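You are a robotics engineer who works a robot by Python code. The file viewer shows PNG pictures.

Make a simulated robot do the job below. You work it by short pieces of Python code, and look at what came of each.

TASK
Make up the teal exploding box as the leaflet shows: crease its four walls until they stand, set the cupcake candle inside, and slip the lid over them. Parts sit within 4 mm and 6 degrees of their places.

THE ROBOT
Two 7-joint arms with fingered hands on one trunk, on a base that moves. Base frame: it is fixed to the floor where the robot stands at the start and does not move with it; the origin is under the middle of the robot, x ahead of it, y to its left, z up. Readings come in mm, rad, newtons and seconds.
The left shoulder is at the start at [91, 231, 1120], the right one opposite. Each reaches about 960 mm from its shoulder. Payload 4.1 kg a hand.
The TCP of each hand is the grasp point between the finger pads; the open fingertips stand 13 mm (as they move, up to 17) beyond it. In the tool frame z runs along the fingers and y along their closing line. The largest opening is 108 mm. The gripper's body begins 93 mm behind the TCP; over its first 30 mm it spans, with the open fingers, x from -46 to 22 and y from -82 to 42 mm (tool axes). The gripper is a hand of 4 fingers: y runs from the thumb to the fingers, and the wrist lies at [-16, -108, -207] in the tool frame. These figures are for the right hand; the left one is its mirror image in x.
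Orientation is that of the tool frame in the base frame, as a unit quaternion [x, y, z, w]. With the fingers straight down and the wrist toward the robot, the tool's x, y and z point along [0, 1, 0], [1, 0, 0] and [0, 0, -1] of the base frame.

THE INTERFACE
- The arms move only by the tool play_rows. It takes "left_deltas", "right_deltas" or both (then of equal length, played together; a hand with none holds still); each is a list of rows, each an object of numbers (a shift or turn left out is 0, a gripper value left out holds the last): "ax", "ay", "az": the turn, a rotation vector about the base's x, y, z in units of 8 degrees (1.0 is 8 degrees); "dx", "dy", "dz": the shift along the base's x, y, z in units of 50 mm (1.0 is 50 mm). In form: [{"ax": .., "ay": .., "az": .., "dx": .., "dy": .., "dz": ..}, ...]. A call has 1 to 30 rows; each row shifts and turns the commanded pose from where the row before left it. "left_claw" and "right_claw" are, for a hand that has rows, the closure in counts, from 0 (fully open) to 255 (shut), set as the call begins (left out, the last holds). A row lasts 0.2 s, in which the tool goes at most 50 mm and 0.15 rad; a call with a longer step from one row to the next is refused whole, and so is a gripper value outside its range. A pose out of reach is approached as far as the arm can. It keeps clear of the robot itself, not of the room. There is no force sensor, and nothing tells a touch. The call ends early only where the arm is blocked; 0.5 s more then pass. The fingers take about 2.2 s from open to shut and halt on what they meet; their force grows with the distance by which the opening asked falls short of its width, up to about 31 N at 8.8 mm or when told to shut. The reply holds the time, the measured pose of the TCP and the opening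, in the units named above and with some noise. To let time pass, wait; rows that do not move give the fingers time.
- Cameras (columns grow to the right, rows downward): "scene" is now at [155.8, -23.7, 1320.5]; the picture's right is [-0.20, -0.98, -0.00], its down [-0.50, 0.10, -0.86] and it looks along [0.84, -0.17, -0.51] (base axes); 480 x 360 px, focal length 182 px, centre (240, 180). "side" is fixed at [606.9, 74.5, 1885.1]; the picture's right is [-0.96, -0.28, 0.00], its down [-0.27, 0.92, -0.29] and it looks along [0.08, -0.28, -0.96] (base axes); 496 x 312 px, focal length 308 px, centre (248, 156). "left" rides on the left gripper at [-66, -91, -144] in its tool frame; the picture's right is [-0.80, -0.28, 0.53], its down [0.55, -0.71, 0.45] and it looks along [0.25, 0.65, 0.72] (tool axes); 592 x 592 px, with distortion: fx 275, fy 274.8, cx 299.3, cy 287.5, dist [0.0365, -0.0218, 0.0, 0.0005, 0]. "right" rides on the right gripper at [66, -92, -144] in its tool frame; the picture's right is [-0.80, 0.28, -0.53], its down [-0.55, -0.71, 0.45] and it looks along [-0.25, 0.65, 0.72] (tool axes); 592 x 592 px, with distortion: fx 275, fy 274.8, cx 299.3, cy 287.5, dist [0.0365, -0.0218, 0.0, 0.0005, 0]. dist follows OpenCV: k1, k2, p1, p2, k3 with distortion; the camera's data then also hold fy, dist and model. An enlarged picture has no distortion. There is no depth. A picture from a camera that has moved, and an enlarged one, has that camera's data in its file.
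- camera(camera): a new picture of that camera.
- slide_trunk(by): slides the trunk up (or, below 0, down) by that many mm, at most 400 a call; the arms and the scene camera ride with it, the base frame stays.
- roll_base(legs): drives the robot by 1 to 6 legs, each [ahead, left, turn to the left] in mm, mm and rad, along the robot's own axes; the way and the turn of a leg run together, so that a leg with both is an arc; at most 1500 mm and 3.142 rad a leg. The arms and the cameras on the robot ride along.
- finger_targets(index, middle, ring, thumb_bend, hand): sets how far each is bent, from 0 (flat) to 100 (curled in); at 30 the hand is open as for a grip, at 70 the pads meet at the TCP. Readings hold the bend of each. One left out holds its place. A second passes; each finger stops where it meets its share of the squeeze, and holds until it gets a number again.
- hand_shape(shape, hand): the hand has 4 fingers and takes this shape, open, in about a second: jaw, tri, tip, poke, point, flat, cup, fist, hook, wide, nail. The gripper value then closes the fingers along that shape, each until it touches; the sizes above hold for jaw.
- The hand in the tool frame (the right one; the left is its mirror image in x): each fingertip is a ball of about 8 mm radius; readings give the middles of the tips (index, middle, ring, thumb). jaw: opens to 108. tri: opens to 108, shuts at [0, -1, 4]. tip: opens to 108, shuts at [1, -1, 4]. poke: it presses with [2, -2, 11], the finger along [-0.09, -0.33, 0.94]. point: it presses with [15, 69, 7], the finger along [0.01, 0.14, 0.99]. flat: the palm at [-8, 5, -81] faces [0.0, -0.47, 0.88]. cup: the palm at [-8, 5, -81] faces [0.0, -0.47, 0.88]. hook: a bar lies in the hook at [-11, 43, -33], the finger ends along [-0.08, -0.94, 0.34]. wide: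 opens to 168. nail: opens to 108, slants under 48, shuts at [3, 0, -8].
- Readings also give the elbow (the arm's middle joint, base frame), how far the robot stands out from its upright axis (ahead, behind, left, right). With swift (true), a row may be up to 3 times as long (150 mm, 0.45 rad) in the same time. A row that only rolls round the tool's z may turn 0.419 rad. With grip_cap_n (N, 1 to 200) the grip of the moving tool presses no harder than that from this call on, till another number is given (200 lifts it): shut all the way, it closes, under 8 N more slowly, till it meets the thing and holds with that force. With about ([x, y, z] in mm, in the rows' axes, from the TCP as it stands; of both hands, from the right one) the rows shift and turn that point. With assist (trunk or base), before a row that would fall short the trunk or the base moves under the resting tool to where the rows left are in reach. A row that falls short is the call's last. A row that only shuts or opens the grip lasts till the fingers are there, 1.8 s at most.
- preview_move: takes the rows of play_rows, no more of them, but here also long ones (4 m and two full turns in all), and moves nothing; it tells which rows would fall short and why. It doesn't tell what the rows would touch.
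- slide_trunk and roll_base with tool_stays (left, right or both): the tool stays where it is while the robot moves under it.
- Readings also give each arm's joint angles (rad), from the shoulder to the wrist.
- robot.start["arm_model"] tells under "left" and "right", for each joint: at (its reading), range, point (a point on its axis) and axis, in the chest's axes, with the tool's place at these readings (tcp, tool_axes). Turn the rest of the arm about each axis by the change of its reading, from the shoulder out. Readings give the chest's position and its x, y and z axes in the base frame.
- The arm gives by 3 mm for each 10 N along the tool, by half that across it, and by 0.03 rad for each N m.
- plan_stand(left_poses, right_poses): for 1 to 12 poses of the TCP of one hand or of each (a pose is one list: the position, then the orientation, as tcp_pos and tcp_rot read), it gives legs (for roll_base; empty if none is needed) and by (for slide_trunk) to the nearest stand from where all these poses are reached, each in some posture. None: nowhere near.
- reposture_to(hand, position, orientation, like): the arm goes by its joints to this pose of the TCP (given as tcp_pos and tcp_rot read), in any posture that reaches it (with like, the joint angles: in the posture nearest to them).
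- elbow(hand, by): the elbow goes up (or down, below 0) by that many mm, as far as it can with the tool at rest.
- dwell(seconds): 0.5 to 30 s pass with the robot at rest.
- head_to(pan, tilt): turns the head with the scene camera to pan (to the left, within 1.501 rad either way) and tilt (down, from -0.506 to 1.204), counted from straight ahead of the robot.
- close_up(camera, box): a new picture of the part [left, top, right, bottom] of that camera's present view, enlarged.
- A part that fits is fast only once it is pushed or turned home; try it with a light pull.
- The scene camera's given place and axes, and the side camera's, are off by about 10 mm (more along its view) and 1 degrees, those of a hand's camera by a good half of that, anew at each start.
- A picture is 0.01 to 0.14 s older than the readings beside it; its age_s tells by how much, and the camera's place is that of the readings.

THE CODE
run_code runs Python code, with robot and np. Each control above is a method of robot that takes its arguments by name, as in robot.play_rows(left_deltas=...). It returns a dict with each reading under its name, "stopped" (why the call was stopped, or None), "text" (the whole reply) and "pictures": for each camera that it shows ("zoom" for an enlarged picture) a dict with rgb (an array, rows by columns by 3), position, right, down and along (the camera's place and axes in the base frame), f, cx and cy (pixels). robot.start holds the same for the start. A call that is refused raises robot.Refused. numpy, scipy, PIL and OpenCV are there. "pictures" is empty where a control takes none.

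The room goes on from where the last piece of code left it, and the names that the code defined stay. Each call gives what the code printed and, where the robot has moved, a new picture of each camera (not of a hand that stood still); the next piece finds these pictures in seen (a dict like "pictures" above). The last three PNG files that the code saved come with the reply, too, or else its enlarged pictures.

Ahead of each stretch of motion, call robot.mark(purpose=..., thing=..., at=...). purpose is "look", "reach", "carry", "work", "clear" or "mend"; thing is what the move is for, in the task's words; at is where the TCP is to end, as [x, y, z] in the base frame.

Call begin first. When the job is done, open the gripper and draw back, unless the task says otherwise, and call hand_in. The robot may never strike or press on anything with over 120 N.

Request:
begin()

```text
The code runs in /workdir/runs/start0.
clock: 0.0
left_tcp_pos: [673.8, -28.8, 1083.8]
left_tcp_rot: [0.707, 0.707, -0.001, -0.001]
left_opening: 107.3
left_shape: jaw
left_bend: [30.0, 30.0, 30.0, 30.0]
left_fingertips: [[-8.8, 60.7, 3.4], [10.5, 62.3, 4.2], [28.0, 62.1, -0.5], [7.8, -60.3, 2.5]]
left_joint angles: [1.869, 0.66, -1.286, 1.353, -1.799, 1.442, -2.03]
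left_elbow: [443.6, 298.3, 1261.5]
right_tcp_pos: [439.3, -511.4, 1093.2]
right_tcp_rot: [0.707, 0.707, 0.0, -0.001]
right_opening: 107.9
right_shape: jaw
right_bend: [30.0, 30.0, 30.0, 30.0]
right_fingertips: [[9.2, 60.7, 4.1], [-10.7, 60.9, 3.4], [-28.2, 63.0, -0.4], [-7.8, -61.2, 0.8]]
right_joint angles: [-0.091, 1.494, 0.794, 2.218, 1.573, -1.642, 0.572]
right_elbow: [80.8, -621.0, 1087.3]
trunk travel left (down, up): [-600.0, 340.0]
robot x, y, heading: [-2.6, -0.1, 0.003]
stands out: [756.0, 289.0, 364.0, 697.0]
chest position: [3.5, -2.6, 1092.1]
chest axes: [[1.0, 0.0, -0.0034], [0.0, 1.0, 0.002], [0.0034, -0.002, 1.0]]
head pan, tilt: [-0.204, 0.527]
at 0 s; pictures: scene, right, left, side
```

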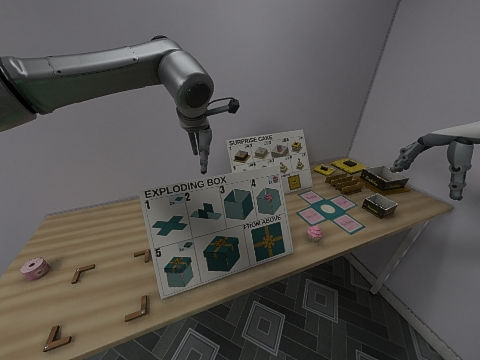

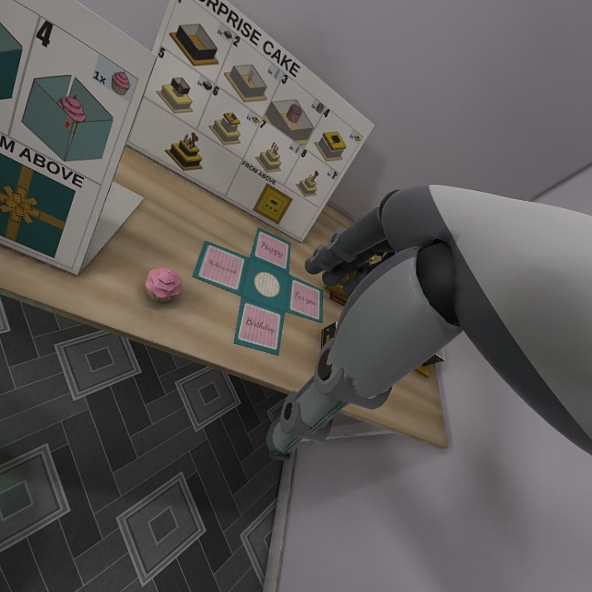

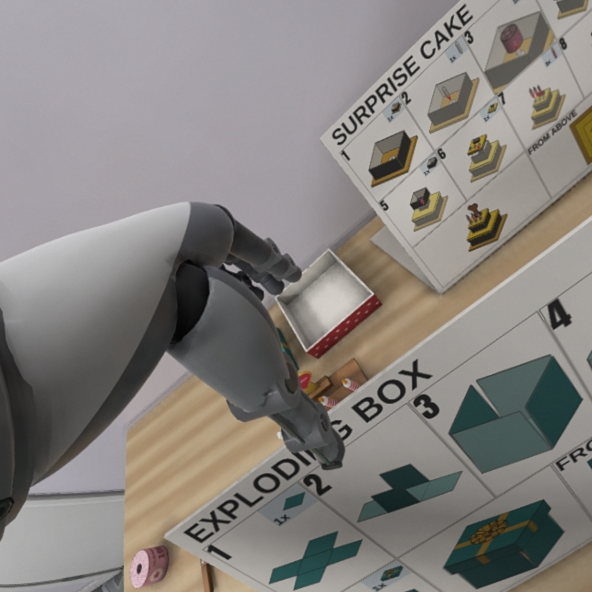

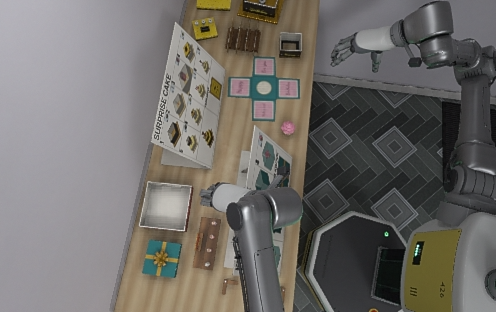

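```python
from PIL import Image
import pickle
def save(p,name):
    Image.fromarray(p['rgb']).save(name)
r=robot.close_up(camera='scene',box=[135,165,305,305]); save(r['pictures']['zoom'],'a.png')
print({k:(v if k!='rgb' else v.shape) for k,v in r['pictures']['zoom'].items()})
r=robot.close_up(camera='side',box=[210,40,320,150]); save(r['pictures']['zoom'],'b.png')
r=robot.close_up(camera='side',box=[120,170,250,300]); save(r['pictures']['zoom'],'c.png')
print(robot.start.keys())
print(robot.start['arm_model'])
```

```text
{'position': array([ 155.8,  -23.7, 1320.5]), 'right': array([-0.2034, -0.9791, -0.0013]), 'down': array([-0.4953,  0.104 , -0.8624]), 'along': array([ 0.8445, -0.1748, -0.5061]), 'f': 469.3, 'cx': 291.4, 'cy': 38.6, 'age_s': 0.023, 'rgb': (360, 480, 3)}
dict_keys(['stopped', 'text', 'clock', 'left_tcp_pos', 'left_tcp_rot', 'left_opening', 'left_shape', 'left_bend', 'left_fingertips', 'left_joint angles', 'left_elbow', 'right_tcp_pos', 'right_tcp_rot', 'right_opening', 'right_shape', 'right_bend', 'right_fingertips', 'right_joint angles', 'right_elbow', 'trunk travel left (down, up)', 'robot x, y, heading', 'stands out', 'chest position', 'chest axes', 'head pan, tilt', 'pictures', 'arm_model'])
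{'left': {'at': [1.86995, 0.65991, -1.28596, 1.3528, -1.79874, 1.44164, -2.02982], 'range': [[-1.15192, 2.96706], [-0.40143, 2.56563], [-2.56563, 2.56563], [0.03491, 2.51327], [-2.86234, 2.86234], [-2.00713, 2.00713], [-3.00197, 3.00197]], 'point': [[66.2, 167.8, 0.2], [86.9, 233.2, 27.0], [189.5, 262.5, 69.6], [436.4, 300.6, 171.6], [507.4, 221.2, 200.0], [556.9, -7.2, 202.2], [590.3, -7.4, 158.4]], 'axis': [[0.001, -0.9559, -0.2936], [-0.2979, -0.2806, 0.9124], [-0.893, -0.2557, -0.3702], [0.3807, 0.0093, -0.9247], [-0.4274, 0.8885, -0.167], [0.7128, 0.4448, 0.5423], [-0.6065, 0.0026, 0.7951]], 'slides': [False, False, False, False, False, False, False], 'tcp': [666.4, -24.1, -4.1], 'tool_axes': [[0.0, 1.0, -0.0033], [1.0, 0.0, 0.0059], [0.0059, -0.0033, -1.0]]}, 'right': {'at': [-0.09076, 1.49348, 0.79412, 2.21866, 1.57324, -1.64288, 0.57299], 'range': [[-1.15192, 2.96706], [-0.40143, 2.56563], [-2.56563, 2.56563], [0.03491, 2.51327], [-2.86234, 2.86234], [-2.00713, 2.00713], [-3.00197, 3.00197]], 'point': [[66.2, -163.5, 0.9], [64.3, -237.0, 1.1], [60.5, -351.5, -7.4], [75.4, -621.0, -6.7], [154.8, -590.1, 63.3], [322.6, -522.9, 211.4], [356.0, -523.0, 167.7]], 'axis': [[-0.001, -0.9547, 0.2974], [-0.9962, 0.0269, 0.083], [-0.0331, -0.9967, -0.074], [-0.6539, -0.0344, 0.7558], [0.6227, 0.543, 0.5634], [0.4313, -0.839, 0.3319], [0.6064, -0.0028, -0.7952]], 'slides': [False, False, False, False, False, False, False], 'tcp': [432.1, -507.4, 5.0], 'tool_axes': [[-0.0002, 1.0, -0.0037], [1.0, 0.0003, 0.0057], [0.0057, -0.0037, -1.0]]}}
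at 0 s; pictures: a.png, b.png, c.png
```

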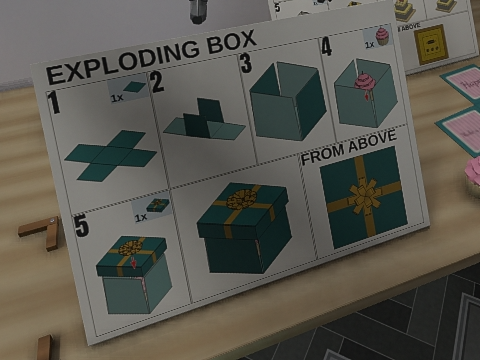

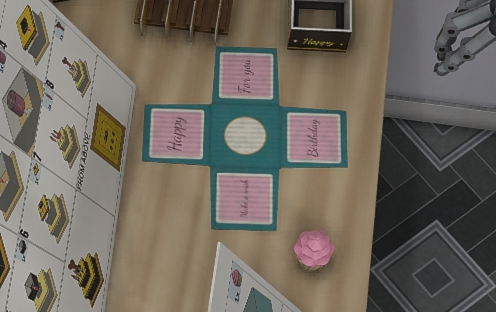

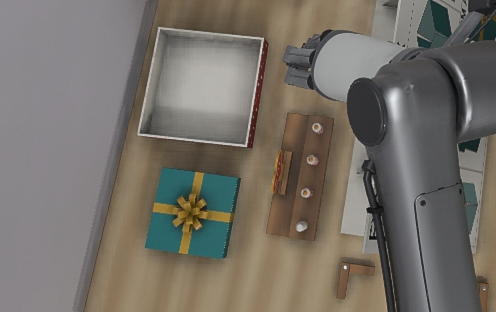

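```python
def zoom(cam,box,name=None,scale=2):
    r=robot.close_up(camera=cam,box=box); p=r['pictures']['zoom']
    if name:
        im=Image.fromarray(p['rgb'])
        if scale!=1: im=im.resize((int(im.width*scale),int(im.height*scale)),Image.BICUBIC)
        im.save(name)
    return p
def bright(name,g=0.65):
    im=np.asarray(Image.open(name)).astype(float)/255
    Image.fromarray((im**g*255).astype(np.uint8)).save(name)
zoom('scene',[140,185,225,249],'a.png');bright('a.png')
zoom('scene',[210,170,295,234],'b.png');bright('b.png')
zoom('scene',[150,215,295,305],'c.png');bright('c.png')
```

```text
at 0 s; pictures: a.png, b.png, c.png
```

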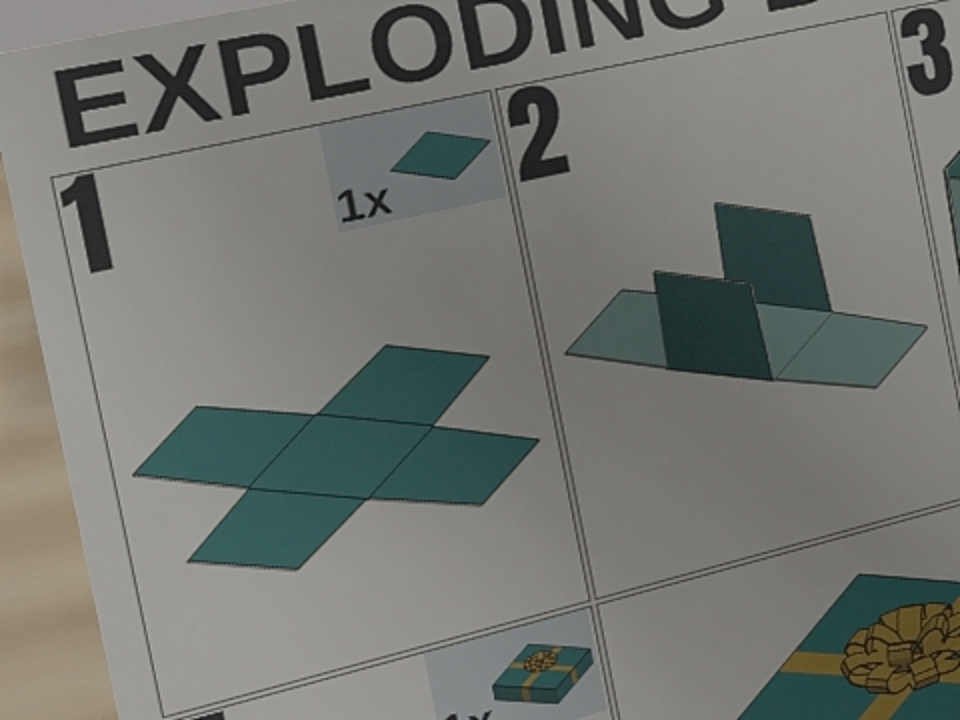

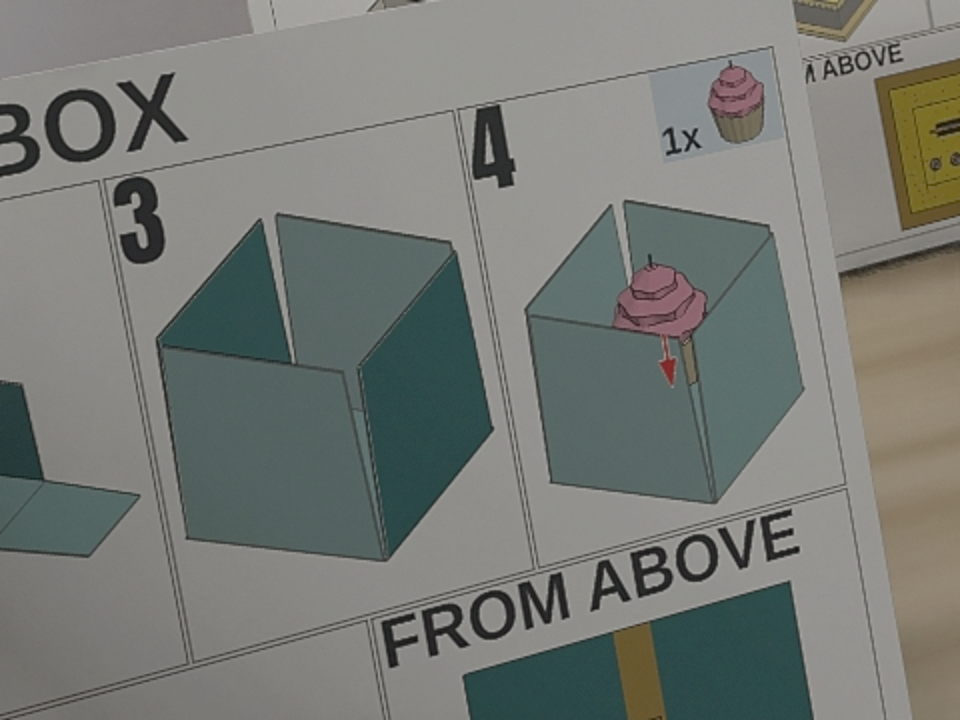

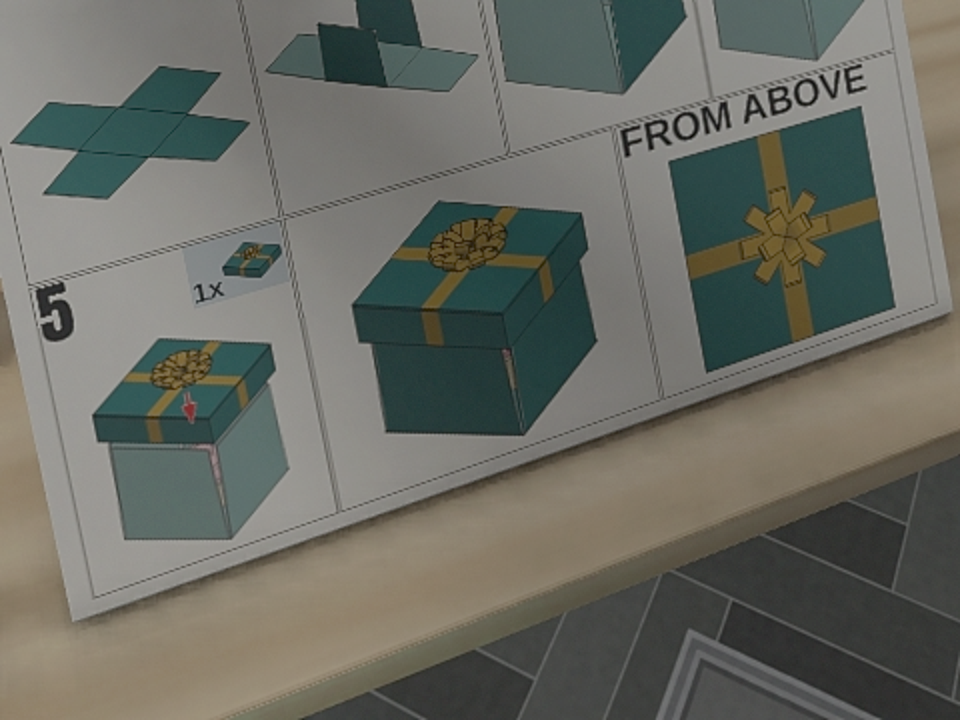

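```python
P={}
P['r1']=zoom('right',[130,205,350,375],'a.png',1.5)
P['s1']=zoom('scene',[285,175,385,250],'b.png');bright('b.png')
P['d1']=zoom('side',[222,52,312,142],'c.png')
for k in P: print(k,{a:(v if a!='rgb' else v.shape) for a,v in P[k].items()})
```

```text
r1 {'position': array([ 347.5, -447.5, 1237.5]), 'right': array([ 0.284 , -0.7972,  0.5328]), 'down': array([-0.7068, -0.5496, -0.4455]), 'along': array([ 0.648 , -0.2501, -0.7195]), 'f': 745.7, 'cx': 454.5, 'cy': 289.1, 'age_s': 0.029, 'rgb': (592, 592, 3)}
s1 {'position': array([ 155.8,  -23.7, 1320.5]), 'right': array([-0.2034, -0.9791, -0.0013]), 'down': array([-0.4953,  0.104 , -0.8624]), 'along': array([ 0.8445, -0.1748, -0.5061]), 'f': 876.0, 'cx': -216.0, 'cy': 24.0, 'age_s': 0.023, 'rgb': (360, 480, 3)}
d1 {'position': array([ 606.9,   74.5, 1885.1]), 'right': array([-0.9605, -0.2784,  0.    ]), 'down': array([-0.2661,  0.9183, -0.2929]), 'along': array([ 0.0815, -0.2813, -0.9561]), 'f': 1067.0, 'cx': 182.1, 'cy': 360.5, 'age_s': 0.047, 'rgb': (312, 496, 3)}
at 0 s; pictures: a.png, b.png, c.png
```

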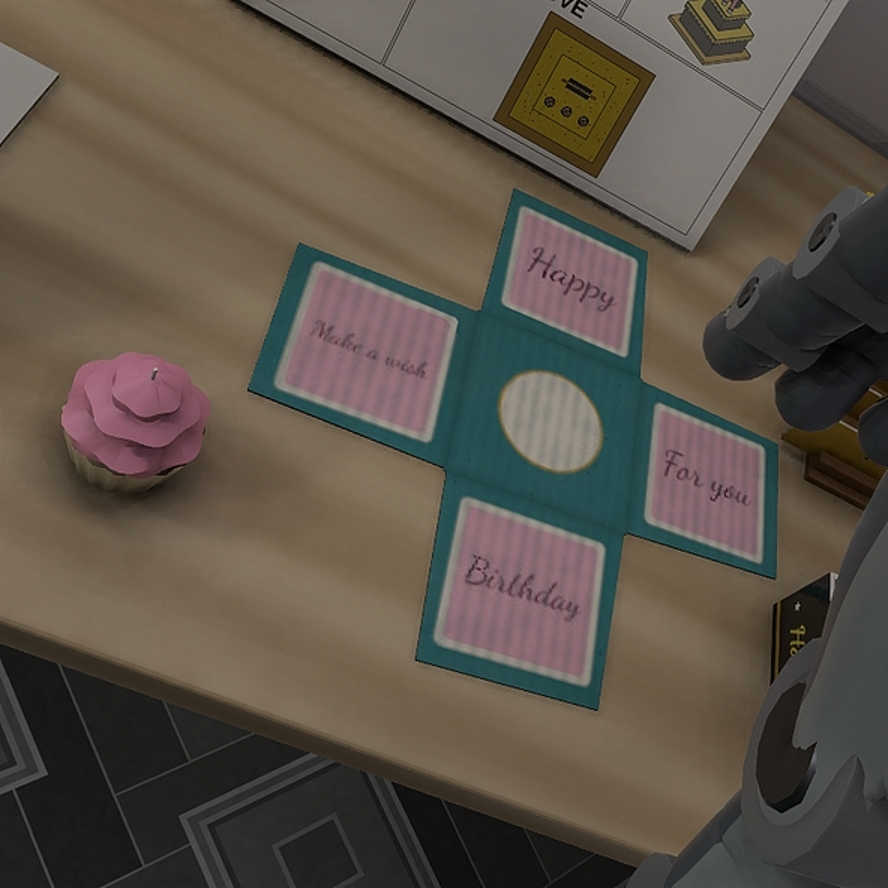

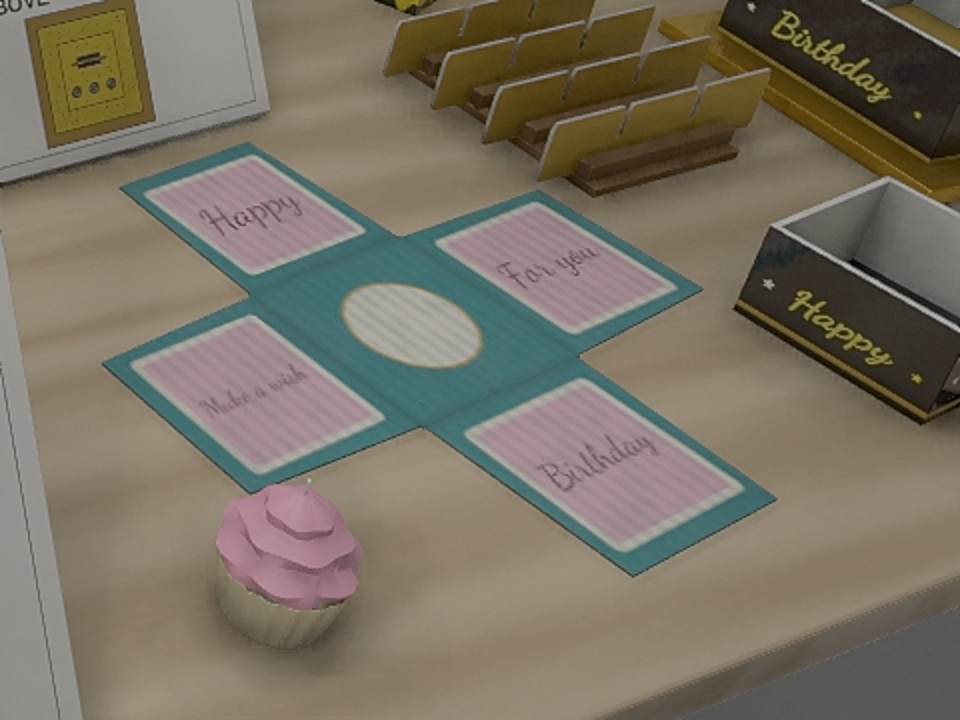

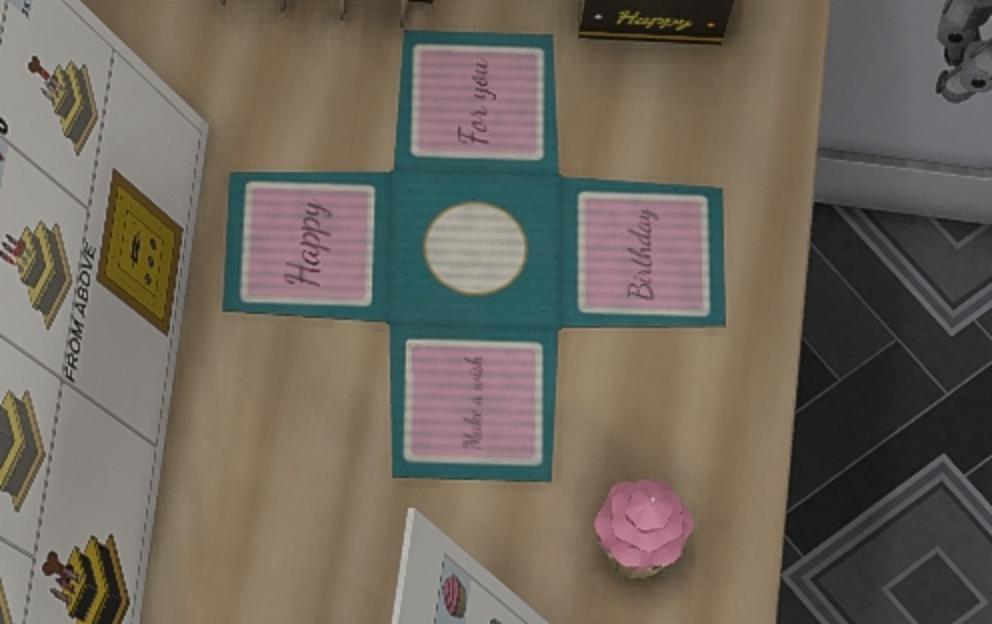

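```python
def ray(p,u,v,s=1):
    u=(u+0.5)/s-0.5; v=(v+0.5)/s-0.5
    d=np.array(p['along'])+np.array(p['right'])*(u-p['cx'])/p['f']+np.array(p['down'])*(v-p['cy'])/p['f']
    return np.array(p['position'],float),d/np.linalg.norm(d)
def tri(rays):
    A=np.zeros((3,3));b=np.zeros(3)
    for o,d in rays:
        M=np.eye(3)-np.outer(d,d);A+=M;b+=M@o
    x=np.linalg.solve(A,b)
    return x,[round(float(np.linalg.norm(np.cross(x-o,d))),1) for o,d in rays]
def onz(p,u,v,z,s=1):
    o,d=ray(p,u,v,s); return o+d*(z-o[2])/d[2]
def proj(p,X,s=1):
    X=np.array(X,float)-np.array(p['position'])
    z=X@np.array(p['along'])
    return np.array([((X@np.array(p['right']))/z*p['f']+p['cx']+.5)*s-.5,((X@np.array(p['down']))/z*p['f']+p['cy']+.5)*s-.5])
np.set_printoptions(precision=1,suppress=True,linewidth=150)
names=['HL','HR','H/F','Ffar','Fnear','F/B','BR','BL','B/M','Mnear','Mfar','H/M']
R1=[(514,189),(647,252),(641,380),(778,440),(776,578),(625,533),(598,710),(416,659),(445,467),(248,390),(300,243),(482,310)]
S1=[(121,188),(249,142),(401,237),(540,190),(702,289),(580,354),(776,499),(633,574),(423,428),(247,492),(104,363),(249,296)]
D1=[(223,311),(231,172),(393,171),(404,31),(553,34),(560,177),(722,187),(725,326),(560,327),(551,481),(392,477),(388,322)]
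for n,a,b,c in zip(names,R1,S1,D1):
    ra,rb,rc=ray(P['r1'],*a,1.5),ray(P['s1'],*b,2),ray(P['d1'],*c,2)
    print(n,tri([ra,rb,rc]),tri([ra,rb])[0],tri([ra,rc])[0])
```

```text
HL (array([ 842.1, -459.4,  786.9]), [7.1, 4.3, 4.8]) [ 824.2 -453.5  799.5] [ 844.6 -458.3  783.1]
HR (array([ 864.2, -545.5,  789.3]), [7.4, 4.8, 4.5]) [ 843.1 -536.1  804. ] [ 867.2 -545.   784.3]
H/F (array([ 773.7, -575.6,  787.2]), [6.4, 6.2, 4.5]) [ 753.1 -564.8  804.5] [ 777.4 -574.8  781.9]
Ffar (array([ 793. , -667.2,  790.3]), [6.4, 7.5, 4.4]) [ 767.  -649.7  812.1] [ 797.2 -666.3  785.4]
Fnear (array([ 707.8, -692.9,  786.5]), [5.7, 7.2, 4.3]) [ 686.4 -675.1  807.9] [ 711.8 -692.9  780.8]
F/B (array([ 678.4, -601.7,  785.9]), [5.7, 8.0, 5.4]) [ 659.3 -589.4  805.9] [ 682.9 -601.2  778.8]
BR (array([ 585.9, -624.3,  781.2]), [5.3, 8.0, 5.2]) [ 572.  -612.3  799.4] [ 589.9 -623.7  775.2]
BL (array([ 562.7, -536.5,  781.1]), [5.5, 7.8, 5.9]) [ 550.6 -528.8  797. ] [ 566.3 -534.9  776. ]
B/M (array([ 653.8, -506.1,  783.4]), [6.3, 6.6, 5.5]) [ 639.4 -498.6  798.1] [ 656.8 -503.8  781.7]
Mnear (array([ 634.5, -412.3,  781.6]), [6.1, 4.5, 5.8]) [ 623.5 -408.2  792.4] [ 636.5 -410.5  780.4]
Mfar (array([ 720.6, -389.1,  783.8]), [6.4, 4.7, 5.5]) [ 707.  -385.5  795.3] [ 722.8 -387.1  782.1]
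H/M (array([ 750.2, -480.3,  784.9]), [5.6, 4.2, 4.5]) [ 736.3 -474.5  796.5] [ 752.3 -478.8  783.2]
at 0 s; pictures: none, as the robot has not moved
```

```python
p=zoom('right',[222,315,292,365],'a.png',1.5);bright('a.png')
p=zoom('right',[185,235,245,295],'b.png',1.5);bright('b.png')
p=zoom('scene',[322,200,372,240],'c.png');bright('c.png')
```

```text
at 0 s; pictures: a.png, b.png, c.png
```

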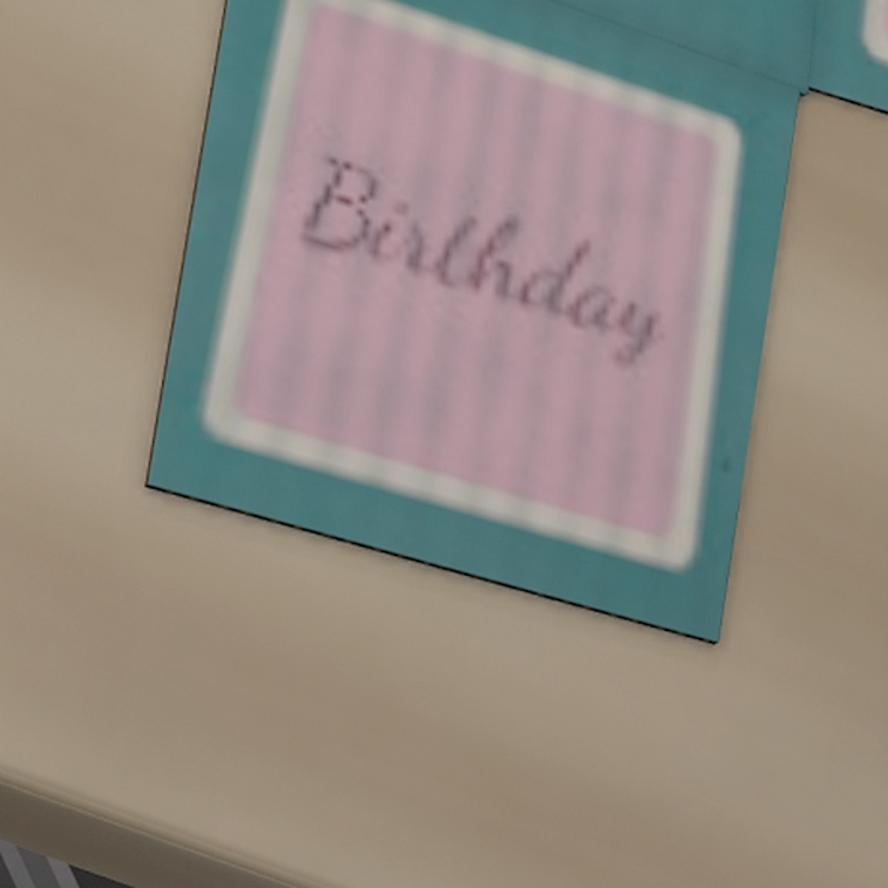

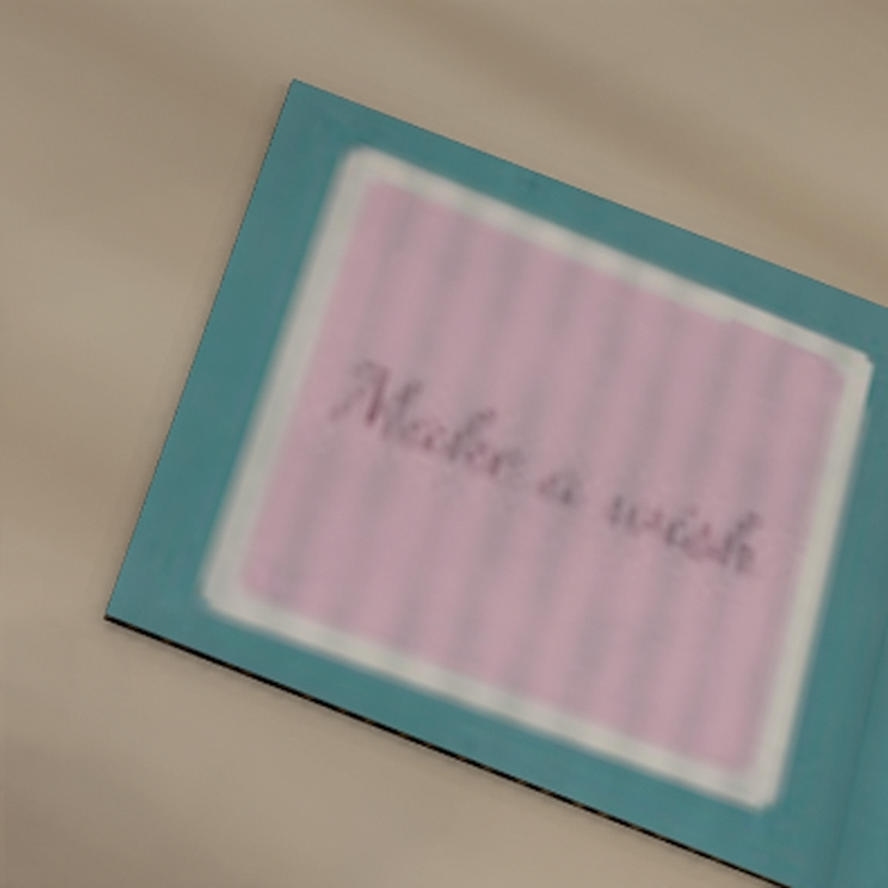

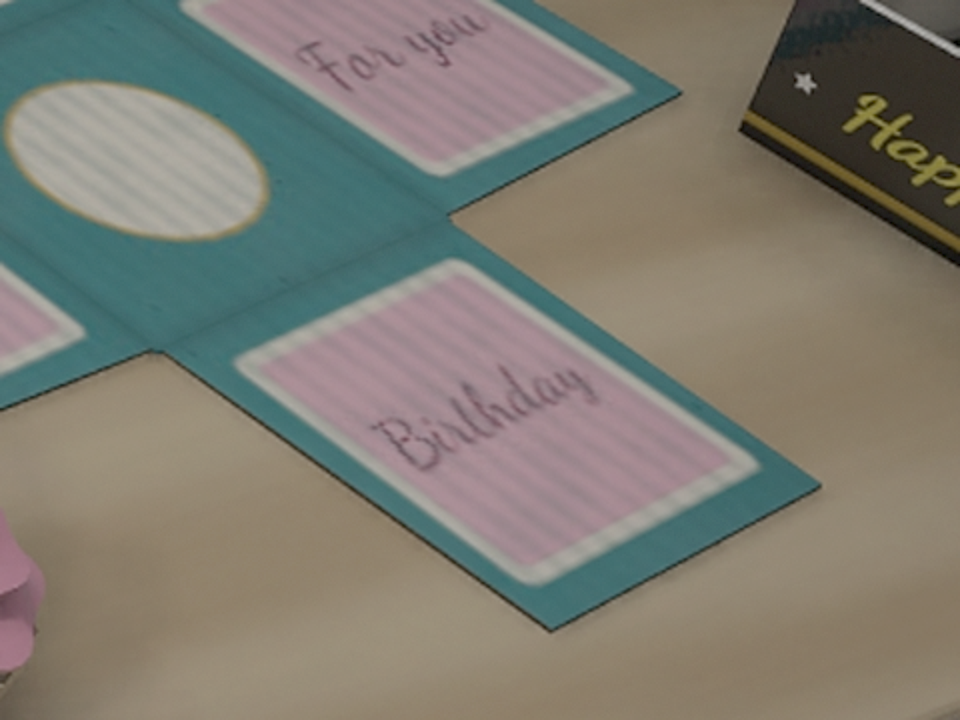

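```python
P['s2']=zoom('scene',[280,120,480,270],'a.png');bright('a.png')
P['d2']=zoom('side',[150,0,398,156],'b.png');bright('b.png',0.8)
p=zoom('right',[250,220,410,480],'c.png',1.5);bright('c.png')
```

```text
at 0 s; pictures: a.png, b.png, c.png
```

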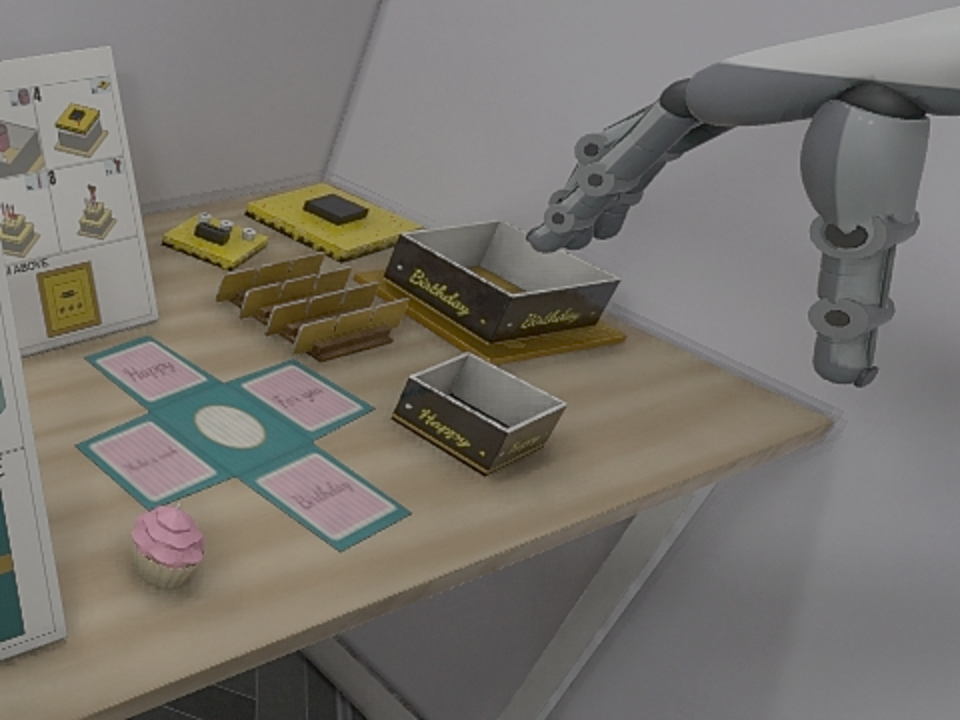

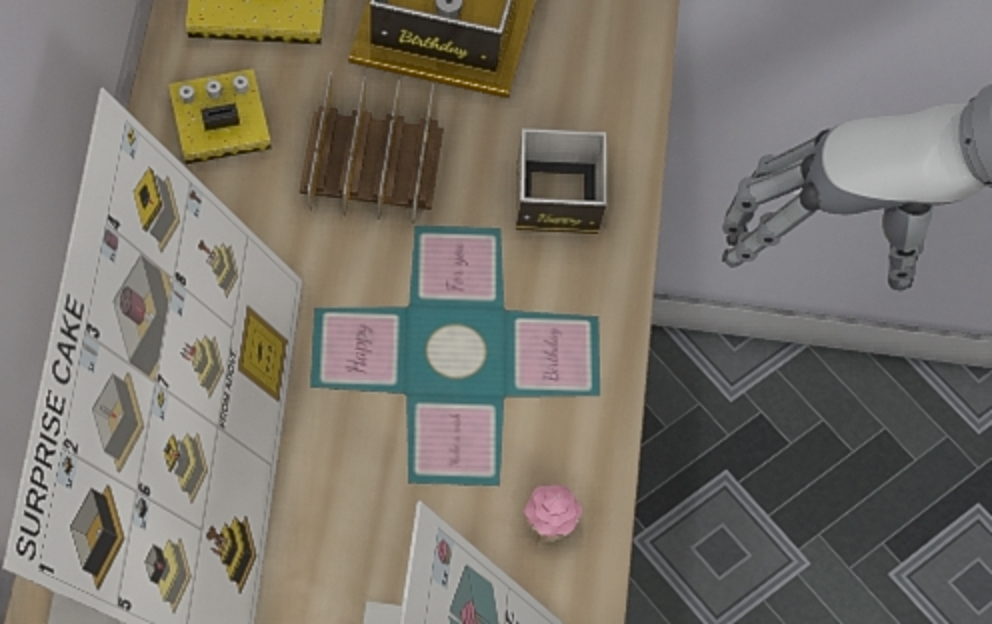

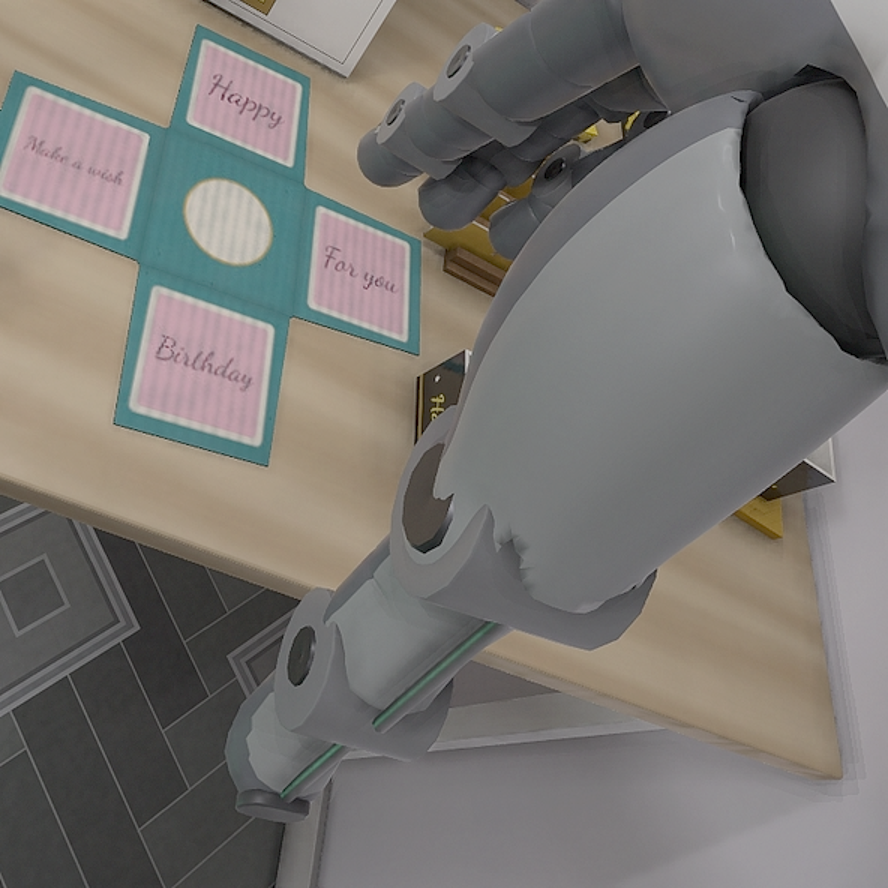

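```python
P['s3']=zoom('scene',[385,145,477,214],'a.png');bright('a.png')
P['l1']=zoom('left',[200,220,360,480],'b.png',1.5);bright('b.png')
P['s4']=zoom('scene',[170,115,250,175],'c.png');bright('c.png')
```

```text
at 0 s; pictures: a.png, b.png, c.png
```

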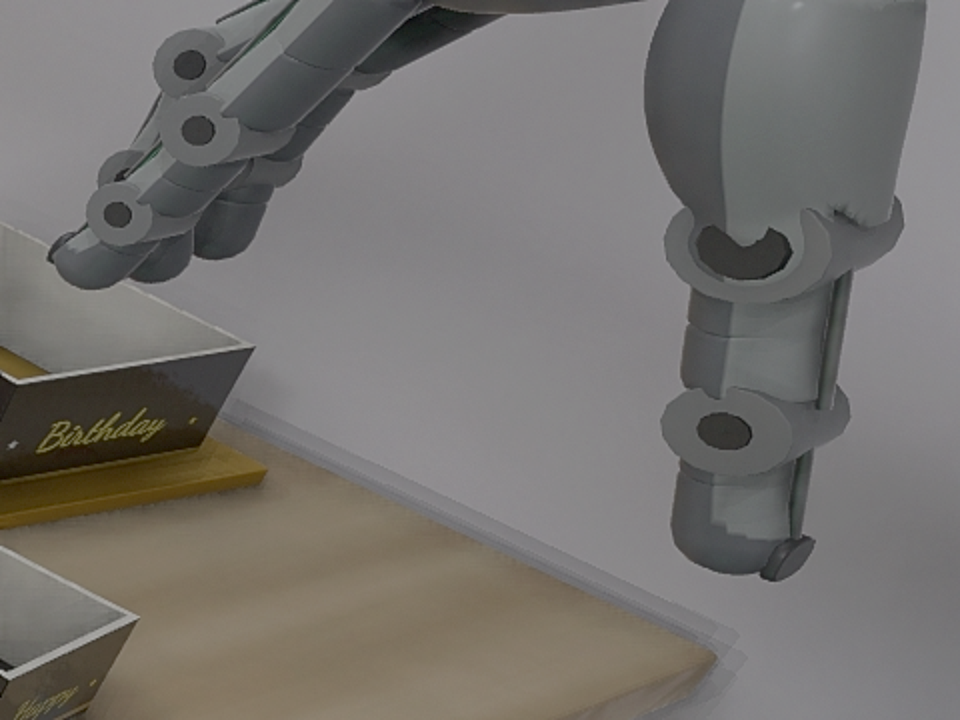

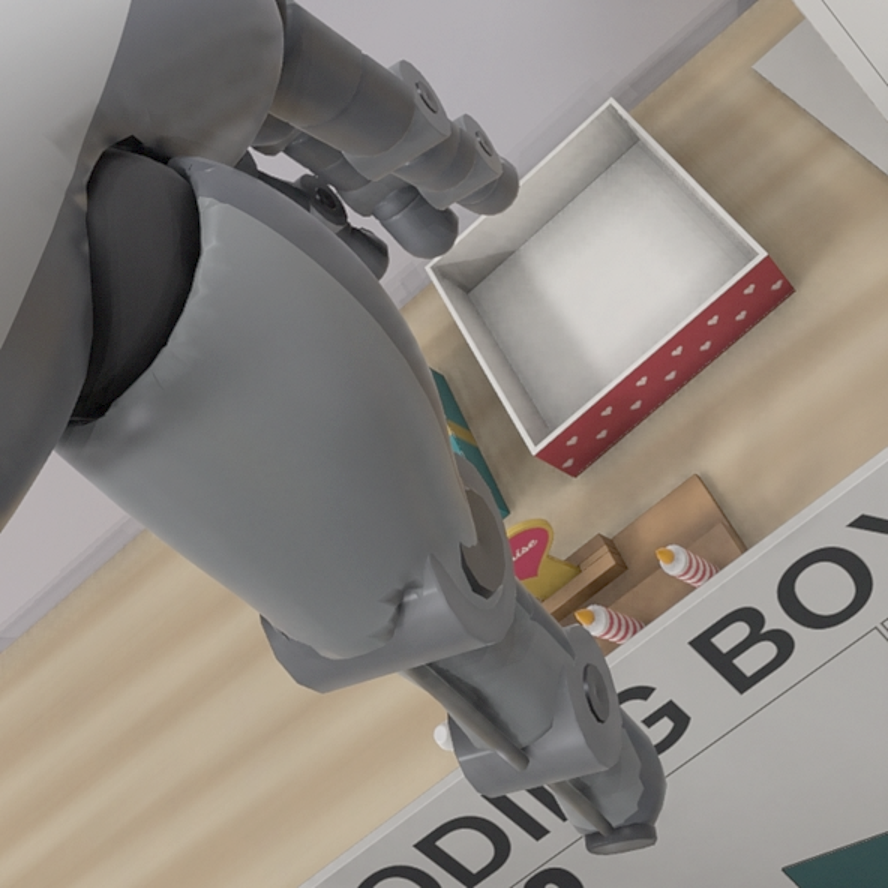

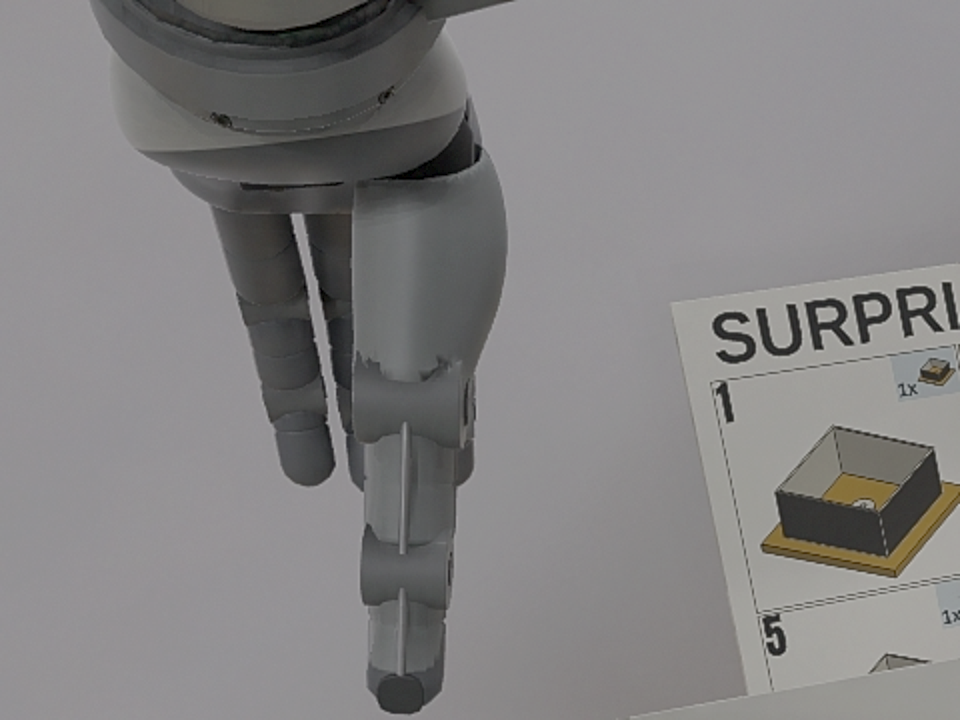

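```python
import time
Z=787
d=P['d2']
for n,uv in dict(e1=(680,0),e2=(654,295),e3=(625,622),bb1=(517,226),bb2=(599,232),rack1=(301,192),rack2=(432,209),leafR=(301,281),leaf2=(257,620),cup=(551,523),cC=(456,351)).items():
    print(n,onz(d,*uv,Z,2))
for uv in [(652,325),(990,365)]: print('wall floor',onz(d,*uv,0,2))
s=P['s2']
for n,uv in dict(corner=(833,420),e=(70,718),bbA=(391,418),bbB=(486,474),bbC=(546,441),backc=(325,182),leafE=(65,638),leafR=(158,320)).items():
    print(n,onz(s,*uv,Z+12,2))
for k in ['scene','side','right','left']:
    print(k,{a:(v if a!='rgb' else v.shape) for a,v in robot.start['pictures'][k].items()})
r=robot.camera(camera='side'); print(r.keys()); print(r['text'])
Image.fromarray(r['pictures']['side']['rgb']).resize((1488,936),Image.BICUBIC).save('a.png')
Image.fromarray(robot.start['pictures']['scene']['rgb']).resize((1440,1080),Image.BICUBIC).save('b.png');bright('b.png')
```

```text
e1 [  596.3 -1029.8   787. ]
e2 [ 542.7 -658.9  787. ]
e3 [ 492.7 -311.3  787. ]
bb1 [ 696.8 -699.   787. ]
bb2 [ 613.6 -715.6  787. ]
rack1 [ 924.  -676.1  787. ]
rack2 [ 786.9 -694.2  787. ]
leafR [ 892.1 -574.5  787. ]
leaf2 [ 823.3 -217.6  787. ]
cup [ 583.1 -388.4  787. ]
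cC [ 719.1 -541.3  787. ]
wall floor [  487.1 -1125.7     0. ]
wall floor [  -85.6 -1211.1    -0. ]
corner [  591.5 -1091.3   799. ]
e [ 459.4 -257.2  799. ]
bbA [ 678.6 -689.9  799. ]
bbB [ 596.1 -711.8  799. ]
bbC [ 621.5 -802.   799. ]
backc [ 1173.8 -1015.7   799. ]
leafE [ 515.9 -281.2  799. ]
leafR [ 879.  -568.5  799. ]
scene {'position': array([ 155.8,  -23.7, 1320.5]), 'right': array([-0.2, -1. , -0. ]), 'down': array([-0.5,  0.1, -0.9]), 'along': array([ 0.8, -0.2, -0.5]), 'f': 182.5, 'cx': 240.0, 'cy': 180.0, 'age_s': 0.023, 'rgb': (360, 480, 3)}
side {'position': array([ 606.9,   74.5, 1885.1]), 'right': array([-1. , -0.3,  0. ]), 'down': array([-0.3,  0.9, -0.3]), 'along': array([ 0.1, -0.3, -1. ]), 'f': 307.8, 'cx': 248.0, 'cy': 156.0, 'age_s': 0.047, 'rgb': (312, 496, 3)}
right {'position': array([ 347.5, -447.5, 1237.5]), 'right': array([ 0.3, -0.8,  0.5]), 'down': array([-0.7, -0.5, -0.4]), 'along': array([ 0.6, -0.3, -0.7]), 'f': 275.0, 'cx': 299.3, 'cy': 287.5, 'fy': 274.8, 'dist': array([ 0., -0.,  0.,  0.,  0.]), 'model': 'radial', 'age_s': 0.029, 'rgb': (592, 592, 3)}
left {'position': array([ 581.5,  -93.5, 1228.4]), 'right': array([-0.3, -0.8, -0.5]), 'down': array([-0.7,  0.5, -0.4]), 'along': array([ 0.6,  0.2, -0.7]), 'f': 275.0, 'cx': 299.3, 'cy': 287.5, 'fy': 274.8, 'dist': array([ 0., -0.,  0.,  0.,  0.]), 'model': 'radial', 'age_s': 0.026, 'rgb': (592, 592, 3)}
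dict_keys(['stopped', 'text', 'taken', 'pictures'])
taken
at 0 s; pictures: a.png, b.png
```

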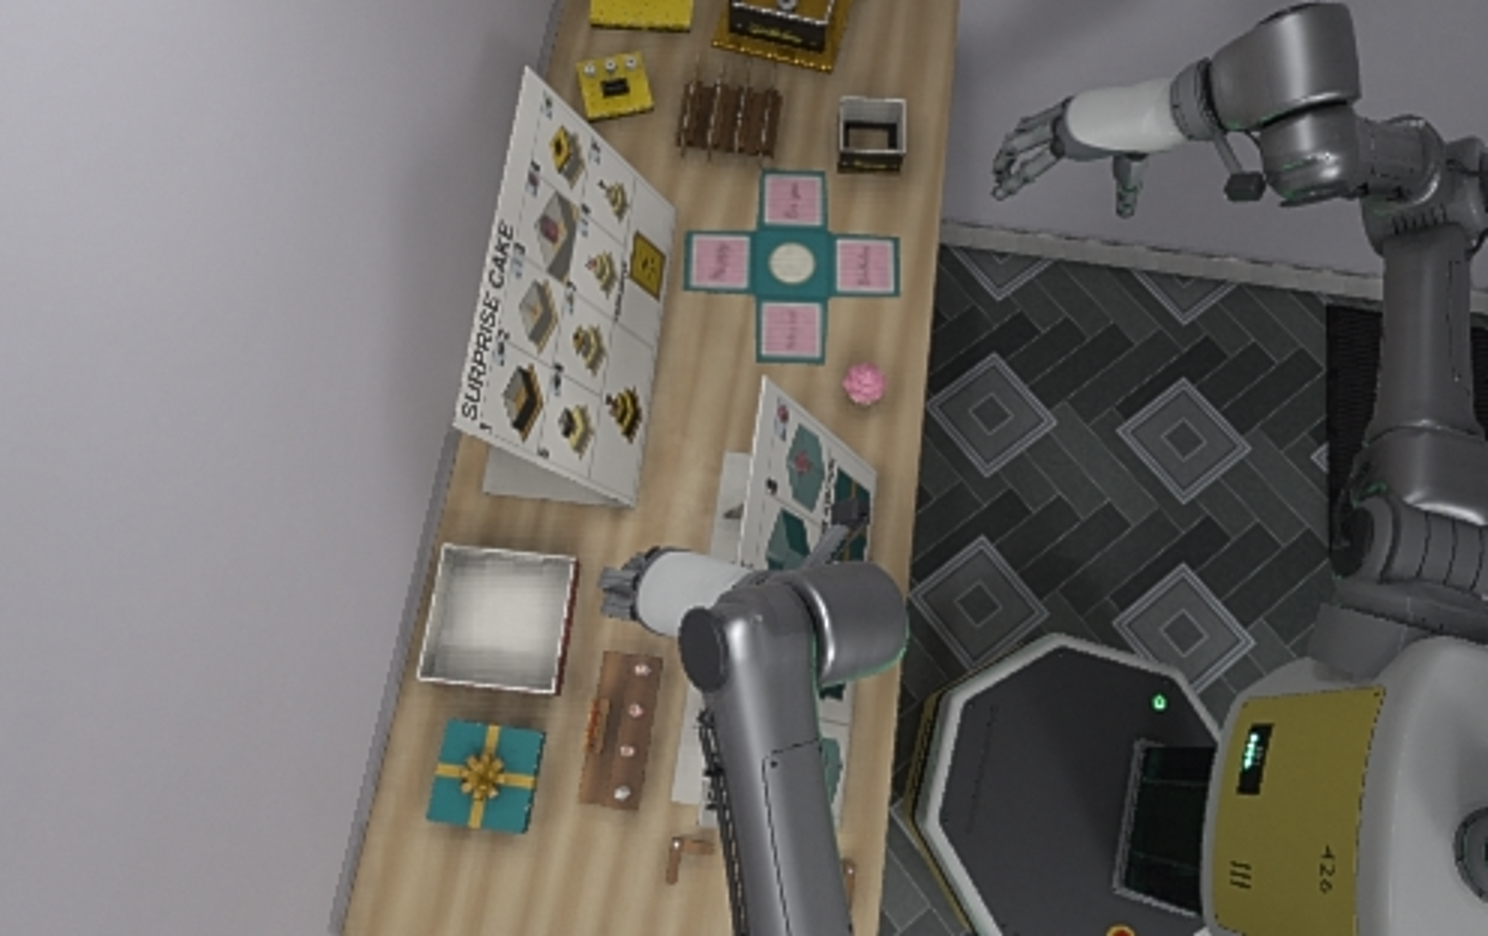

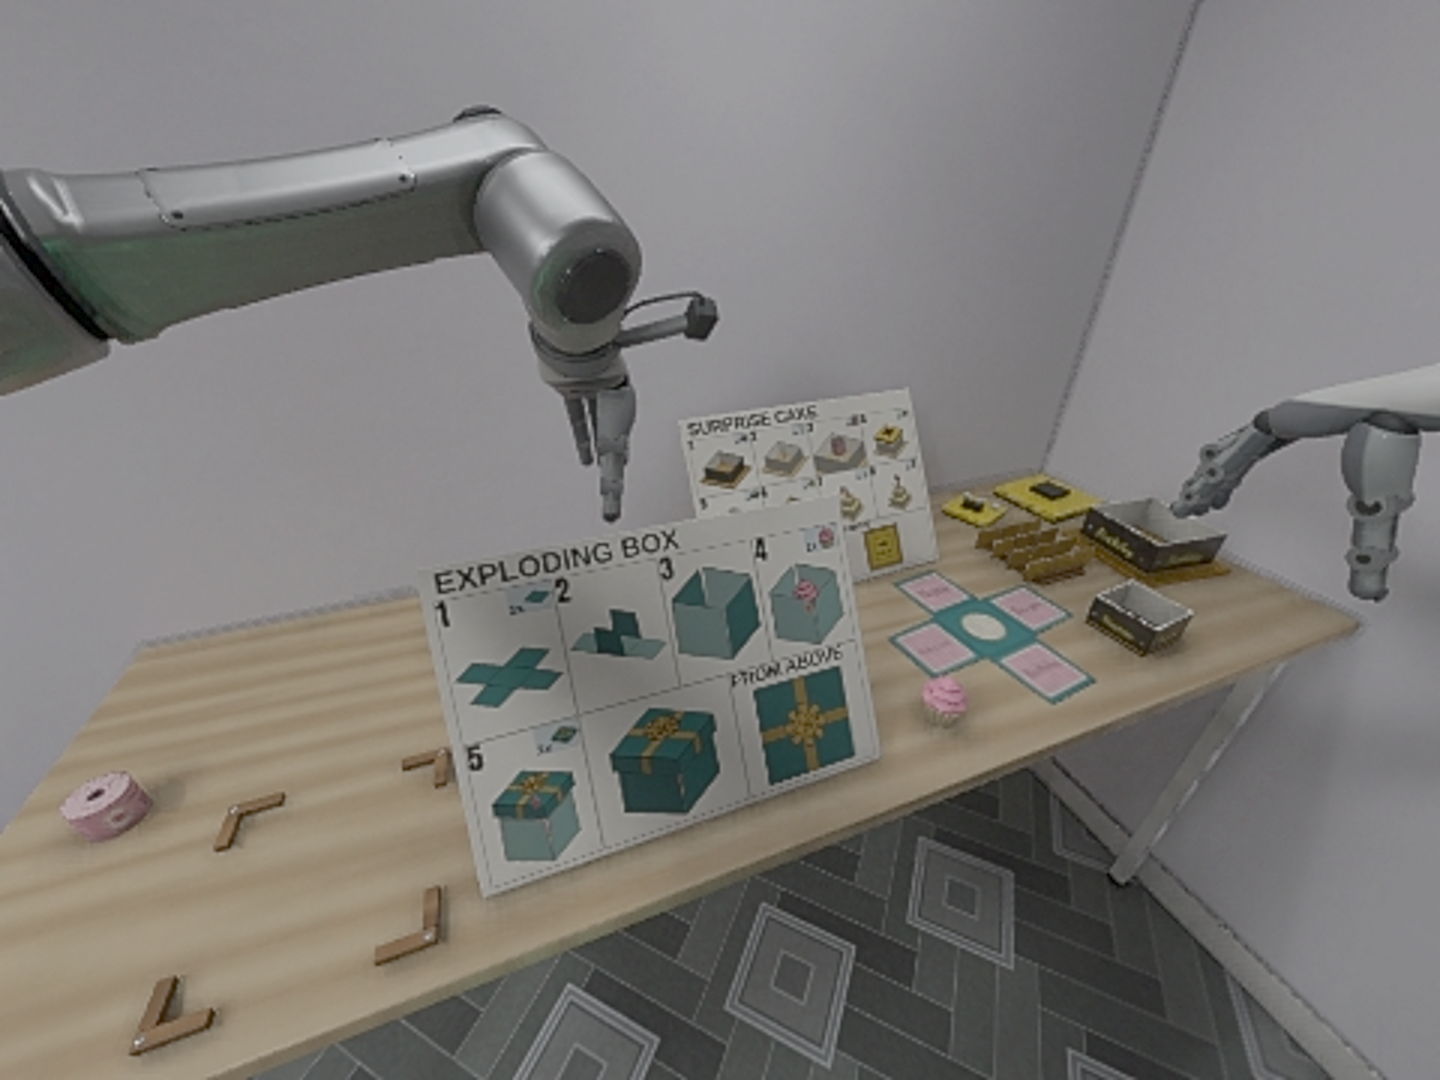

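```python
import cv2
np.set_printoptions(precision=2,suppress=True,linewidth=160)
def show(p,name,scale=2,g=0.7,pts=None,lines=None):
    im=(np.asarray(p['rgb']).astype(float)/255)**g*255
    im=cv2.resize(im.astype(np.uint8),None,fx=scale,fy=scale,interpolation=cv2.INTER_CUBIC)
    if pts is not None:
        for i,q in enumerate(pts):
            q=(np.array(q)+.5)*scale-.5
            if np.all(np.abs(q)<1e4): cv2.drawMarker(im,(int(round(q[0])),int(round(q[1]))),(255,0,0),cv2.MARKER_CROSS,9,1)
    if lines is not None:
        for a,b in lines:
            a=(np.array(a)+.5)*scale-.5;b=(np.array(b)+.5)*scale-.5
            if np.all(np.abs(a)<1e4) and np.all(np.abs(b)<1e4): cv2.line(im,tuple(np.round(a*16).astype(int).tolist()),tuple(np.round(b*16).astype(int).tolist()),(255,255,0),1,cv2.LINE_AA,4)
    Image.fromarray(im).save(name)
P['d3']=zoom('side',[280,30,460,240]);show(P['d3'],'a.png',3)
P['s5']=zoom('scene',[150,255,390,360]);show(P['s5'],'b.png',2.5,0.55)
P['r2']=zoom('right',[0,290,300,590]);show(P['r2'],'c.png',1.5,0.55)
```

```text
at 0 s; pictures: a.png, b.png, c.png
```

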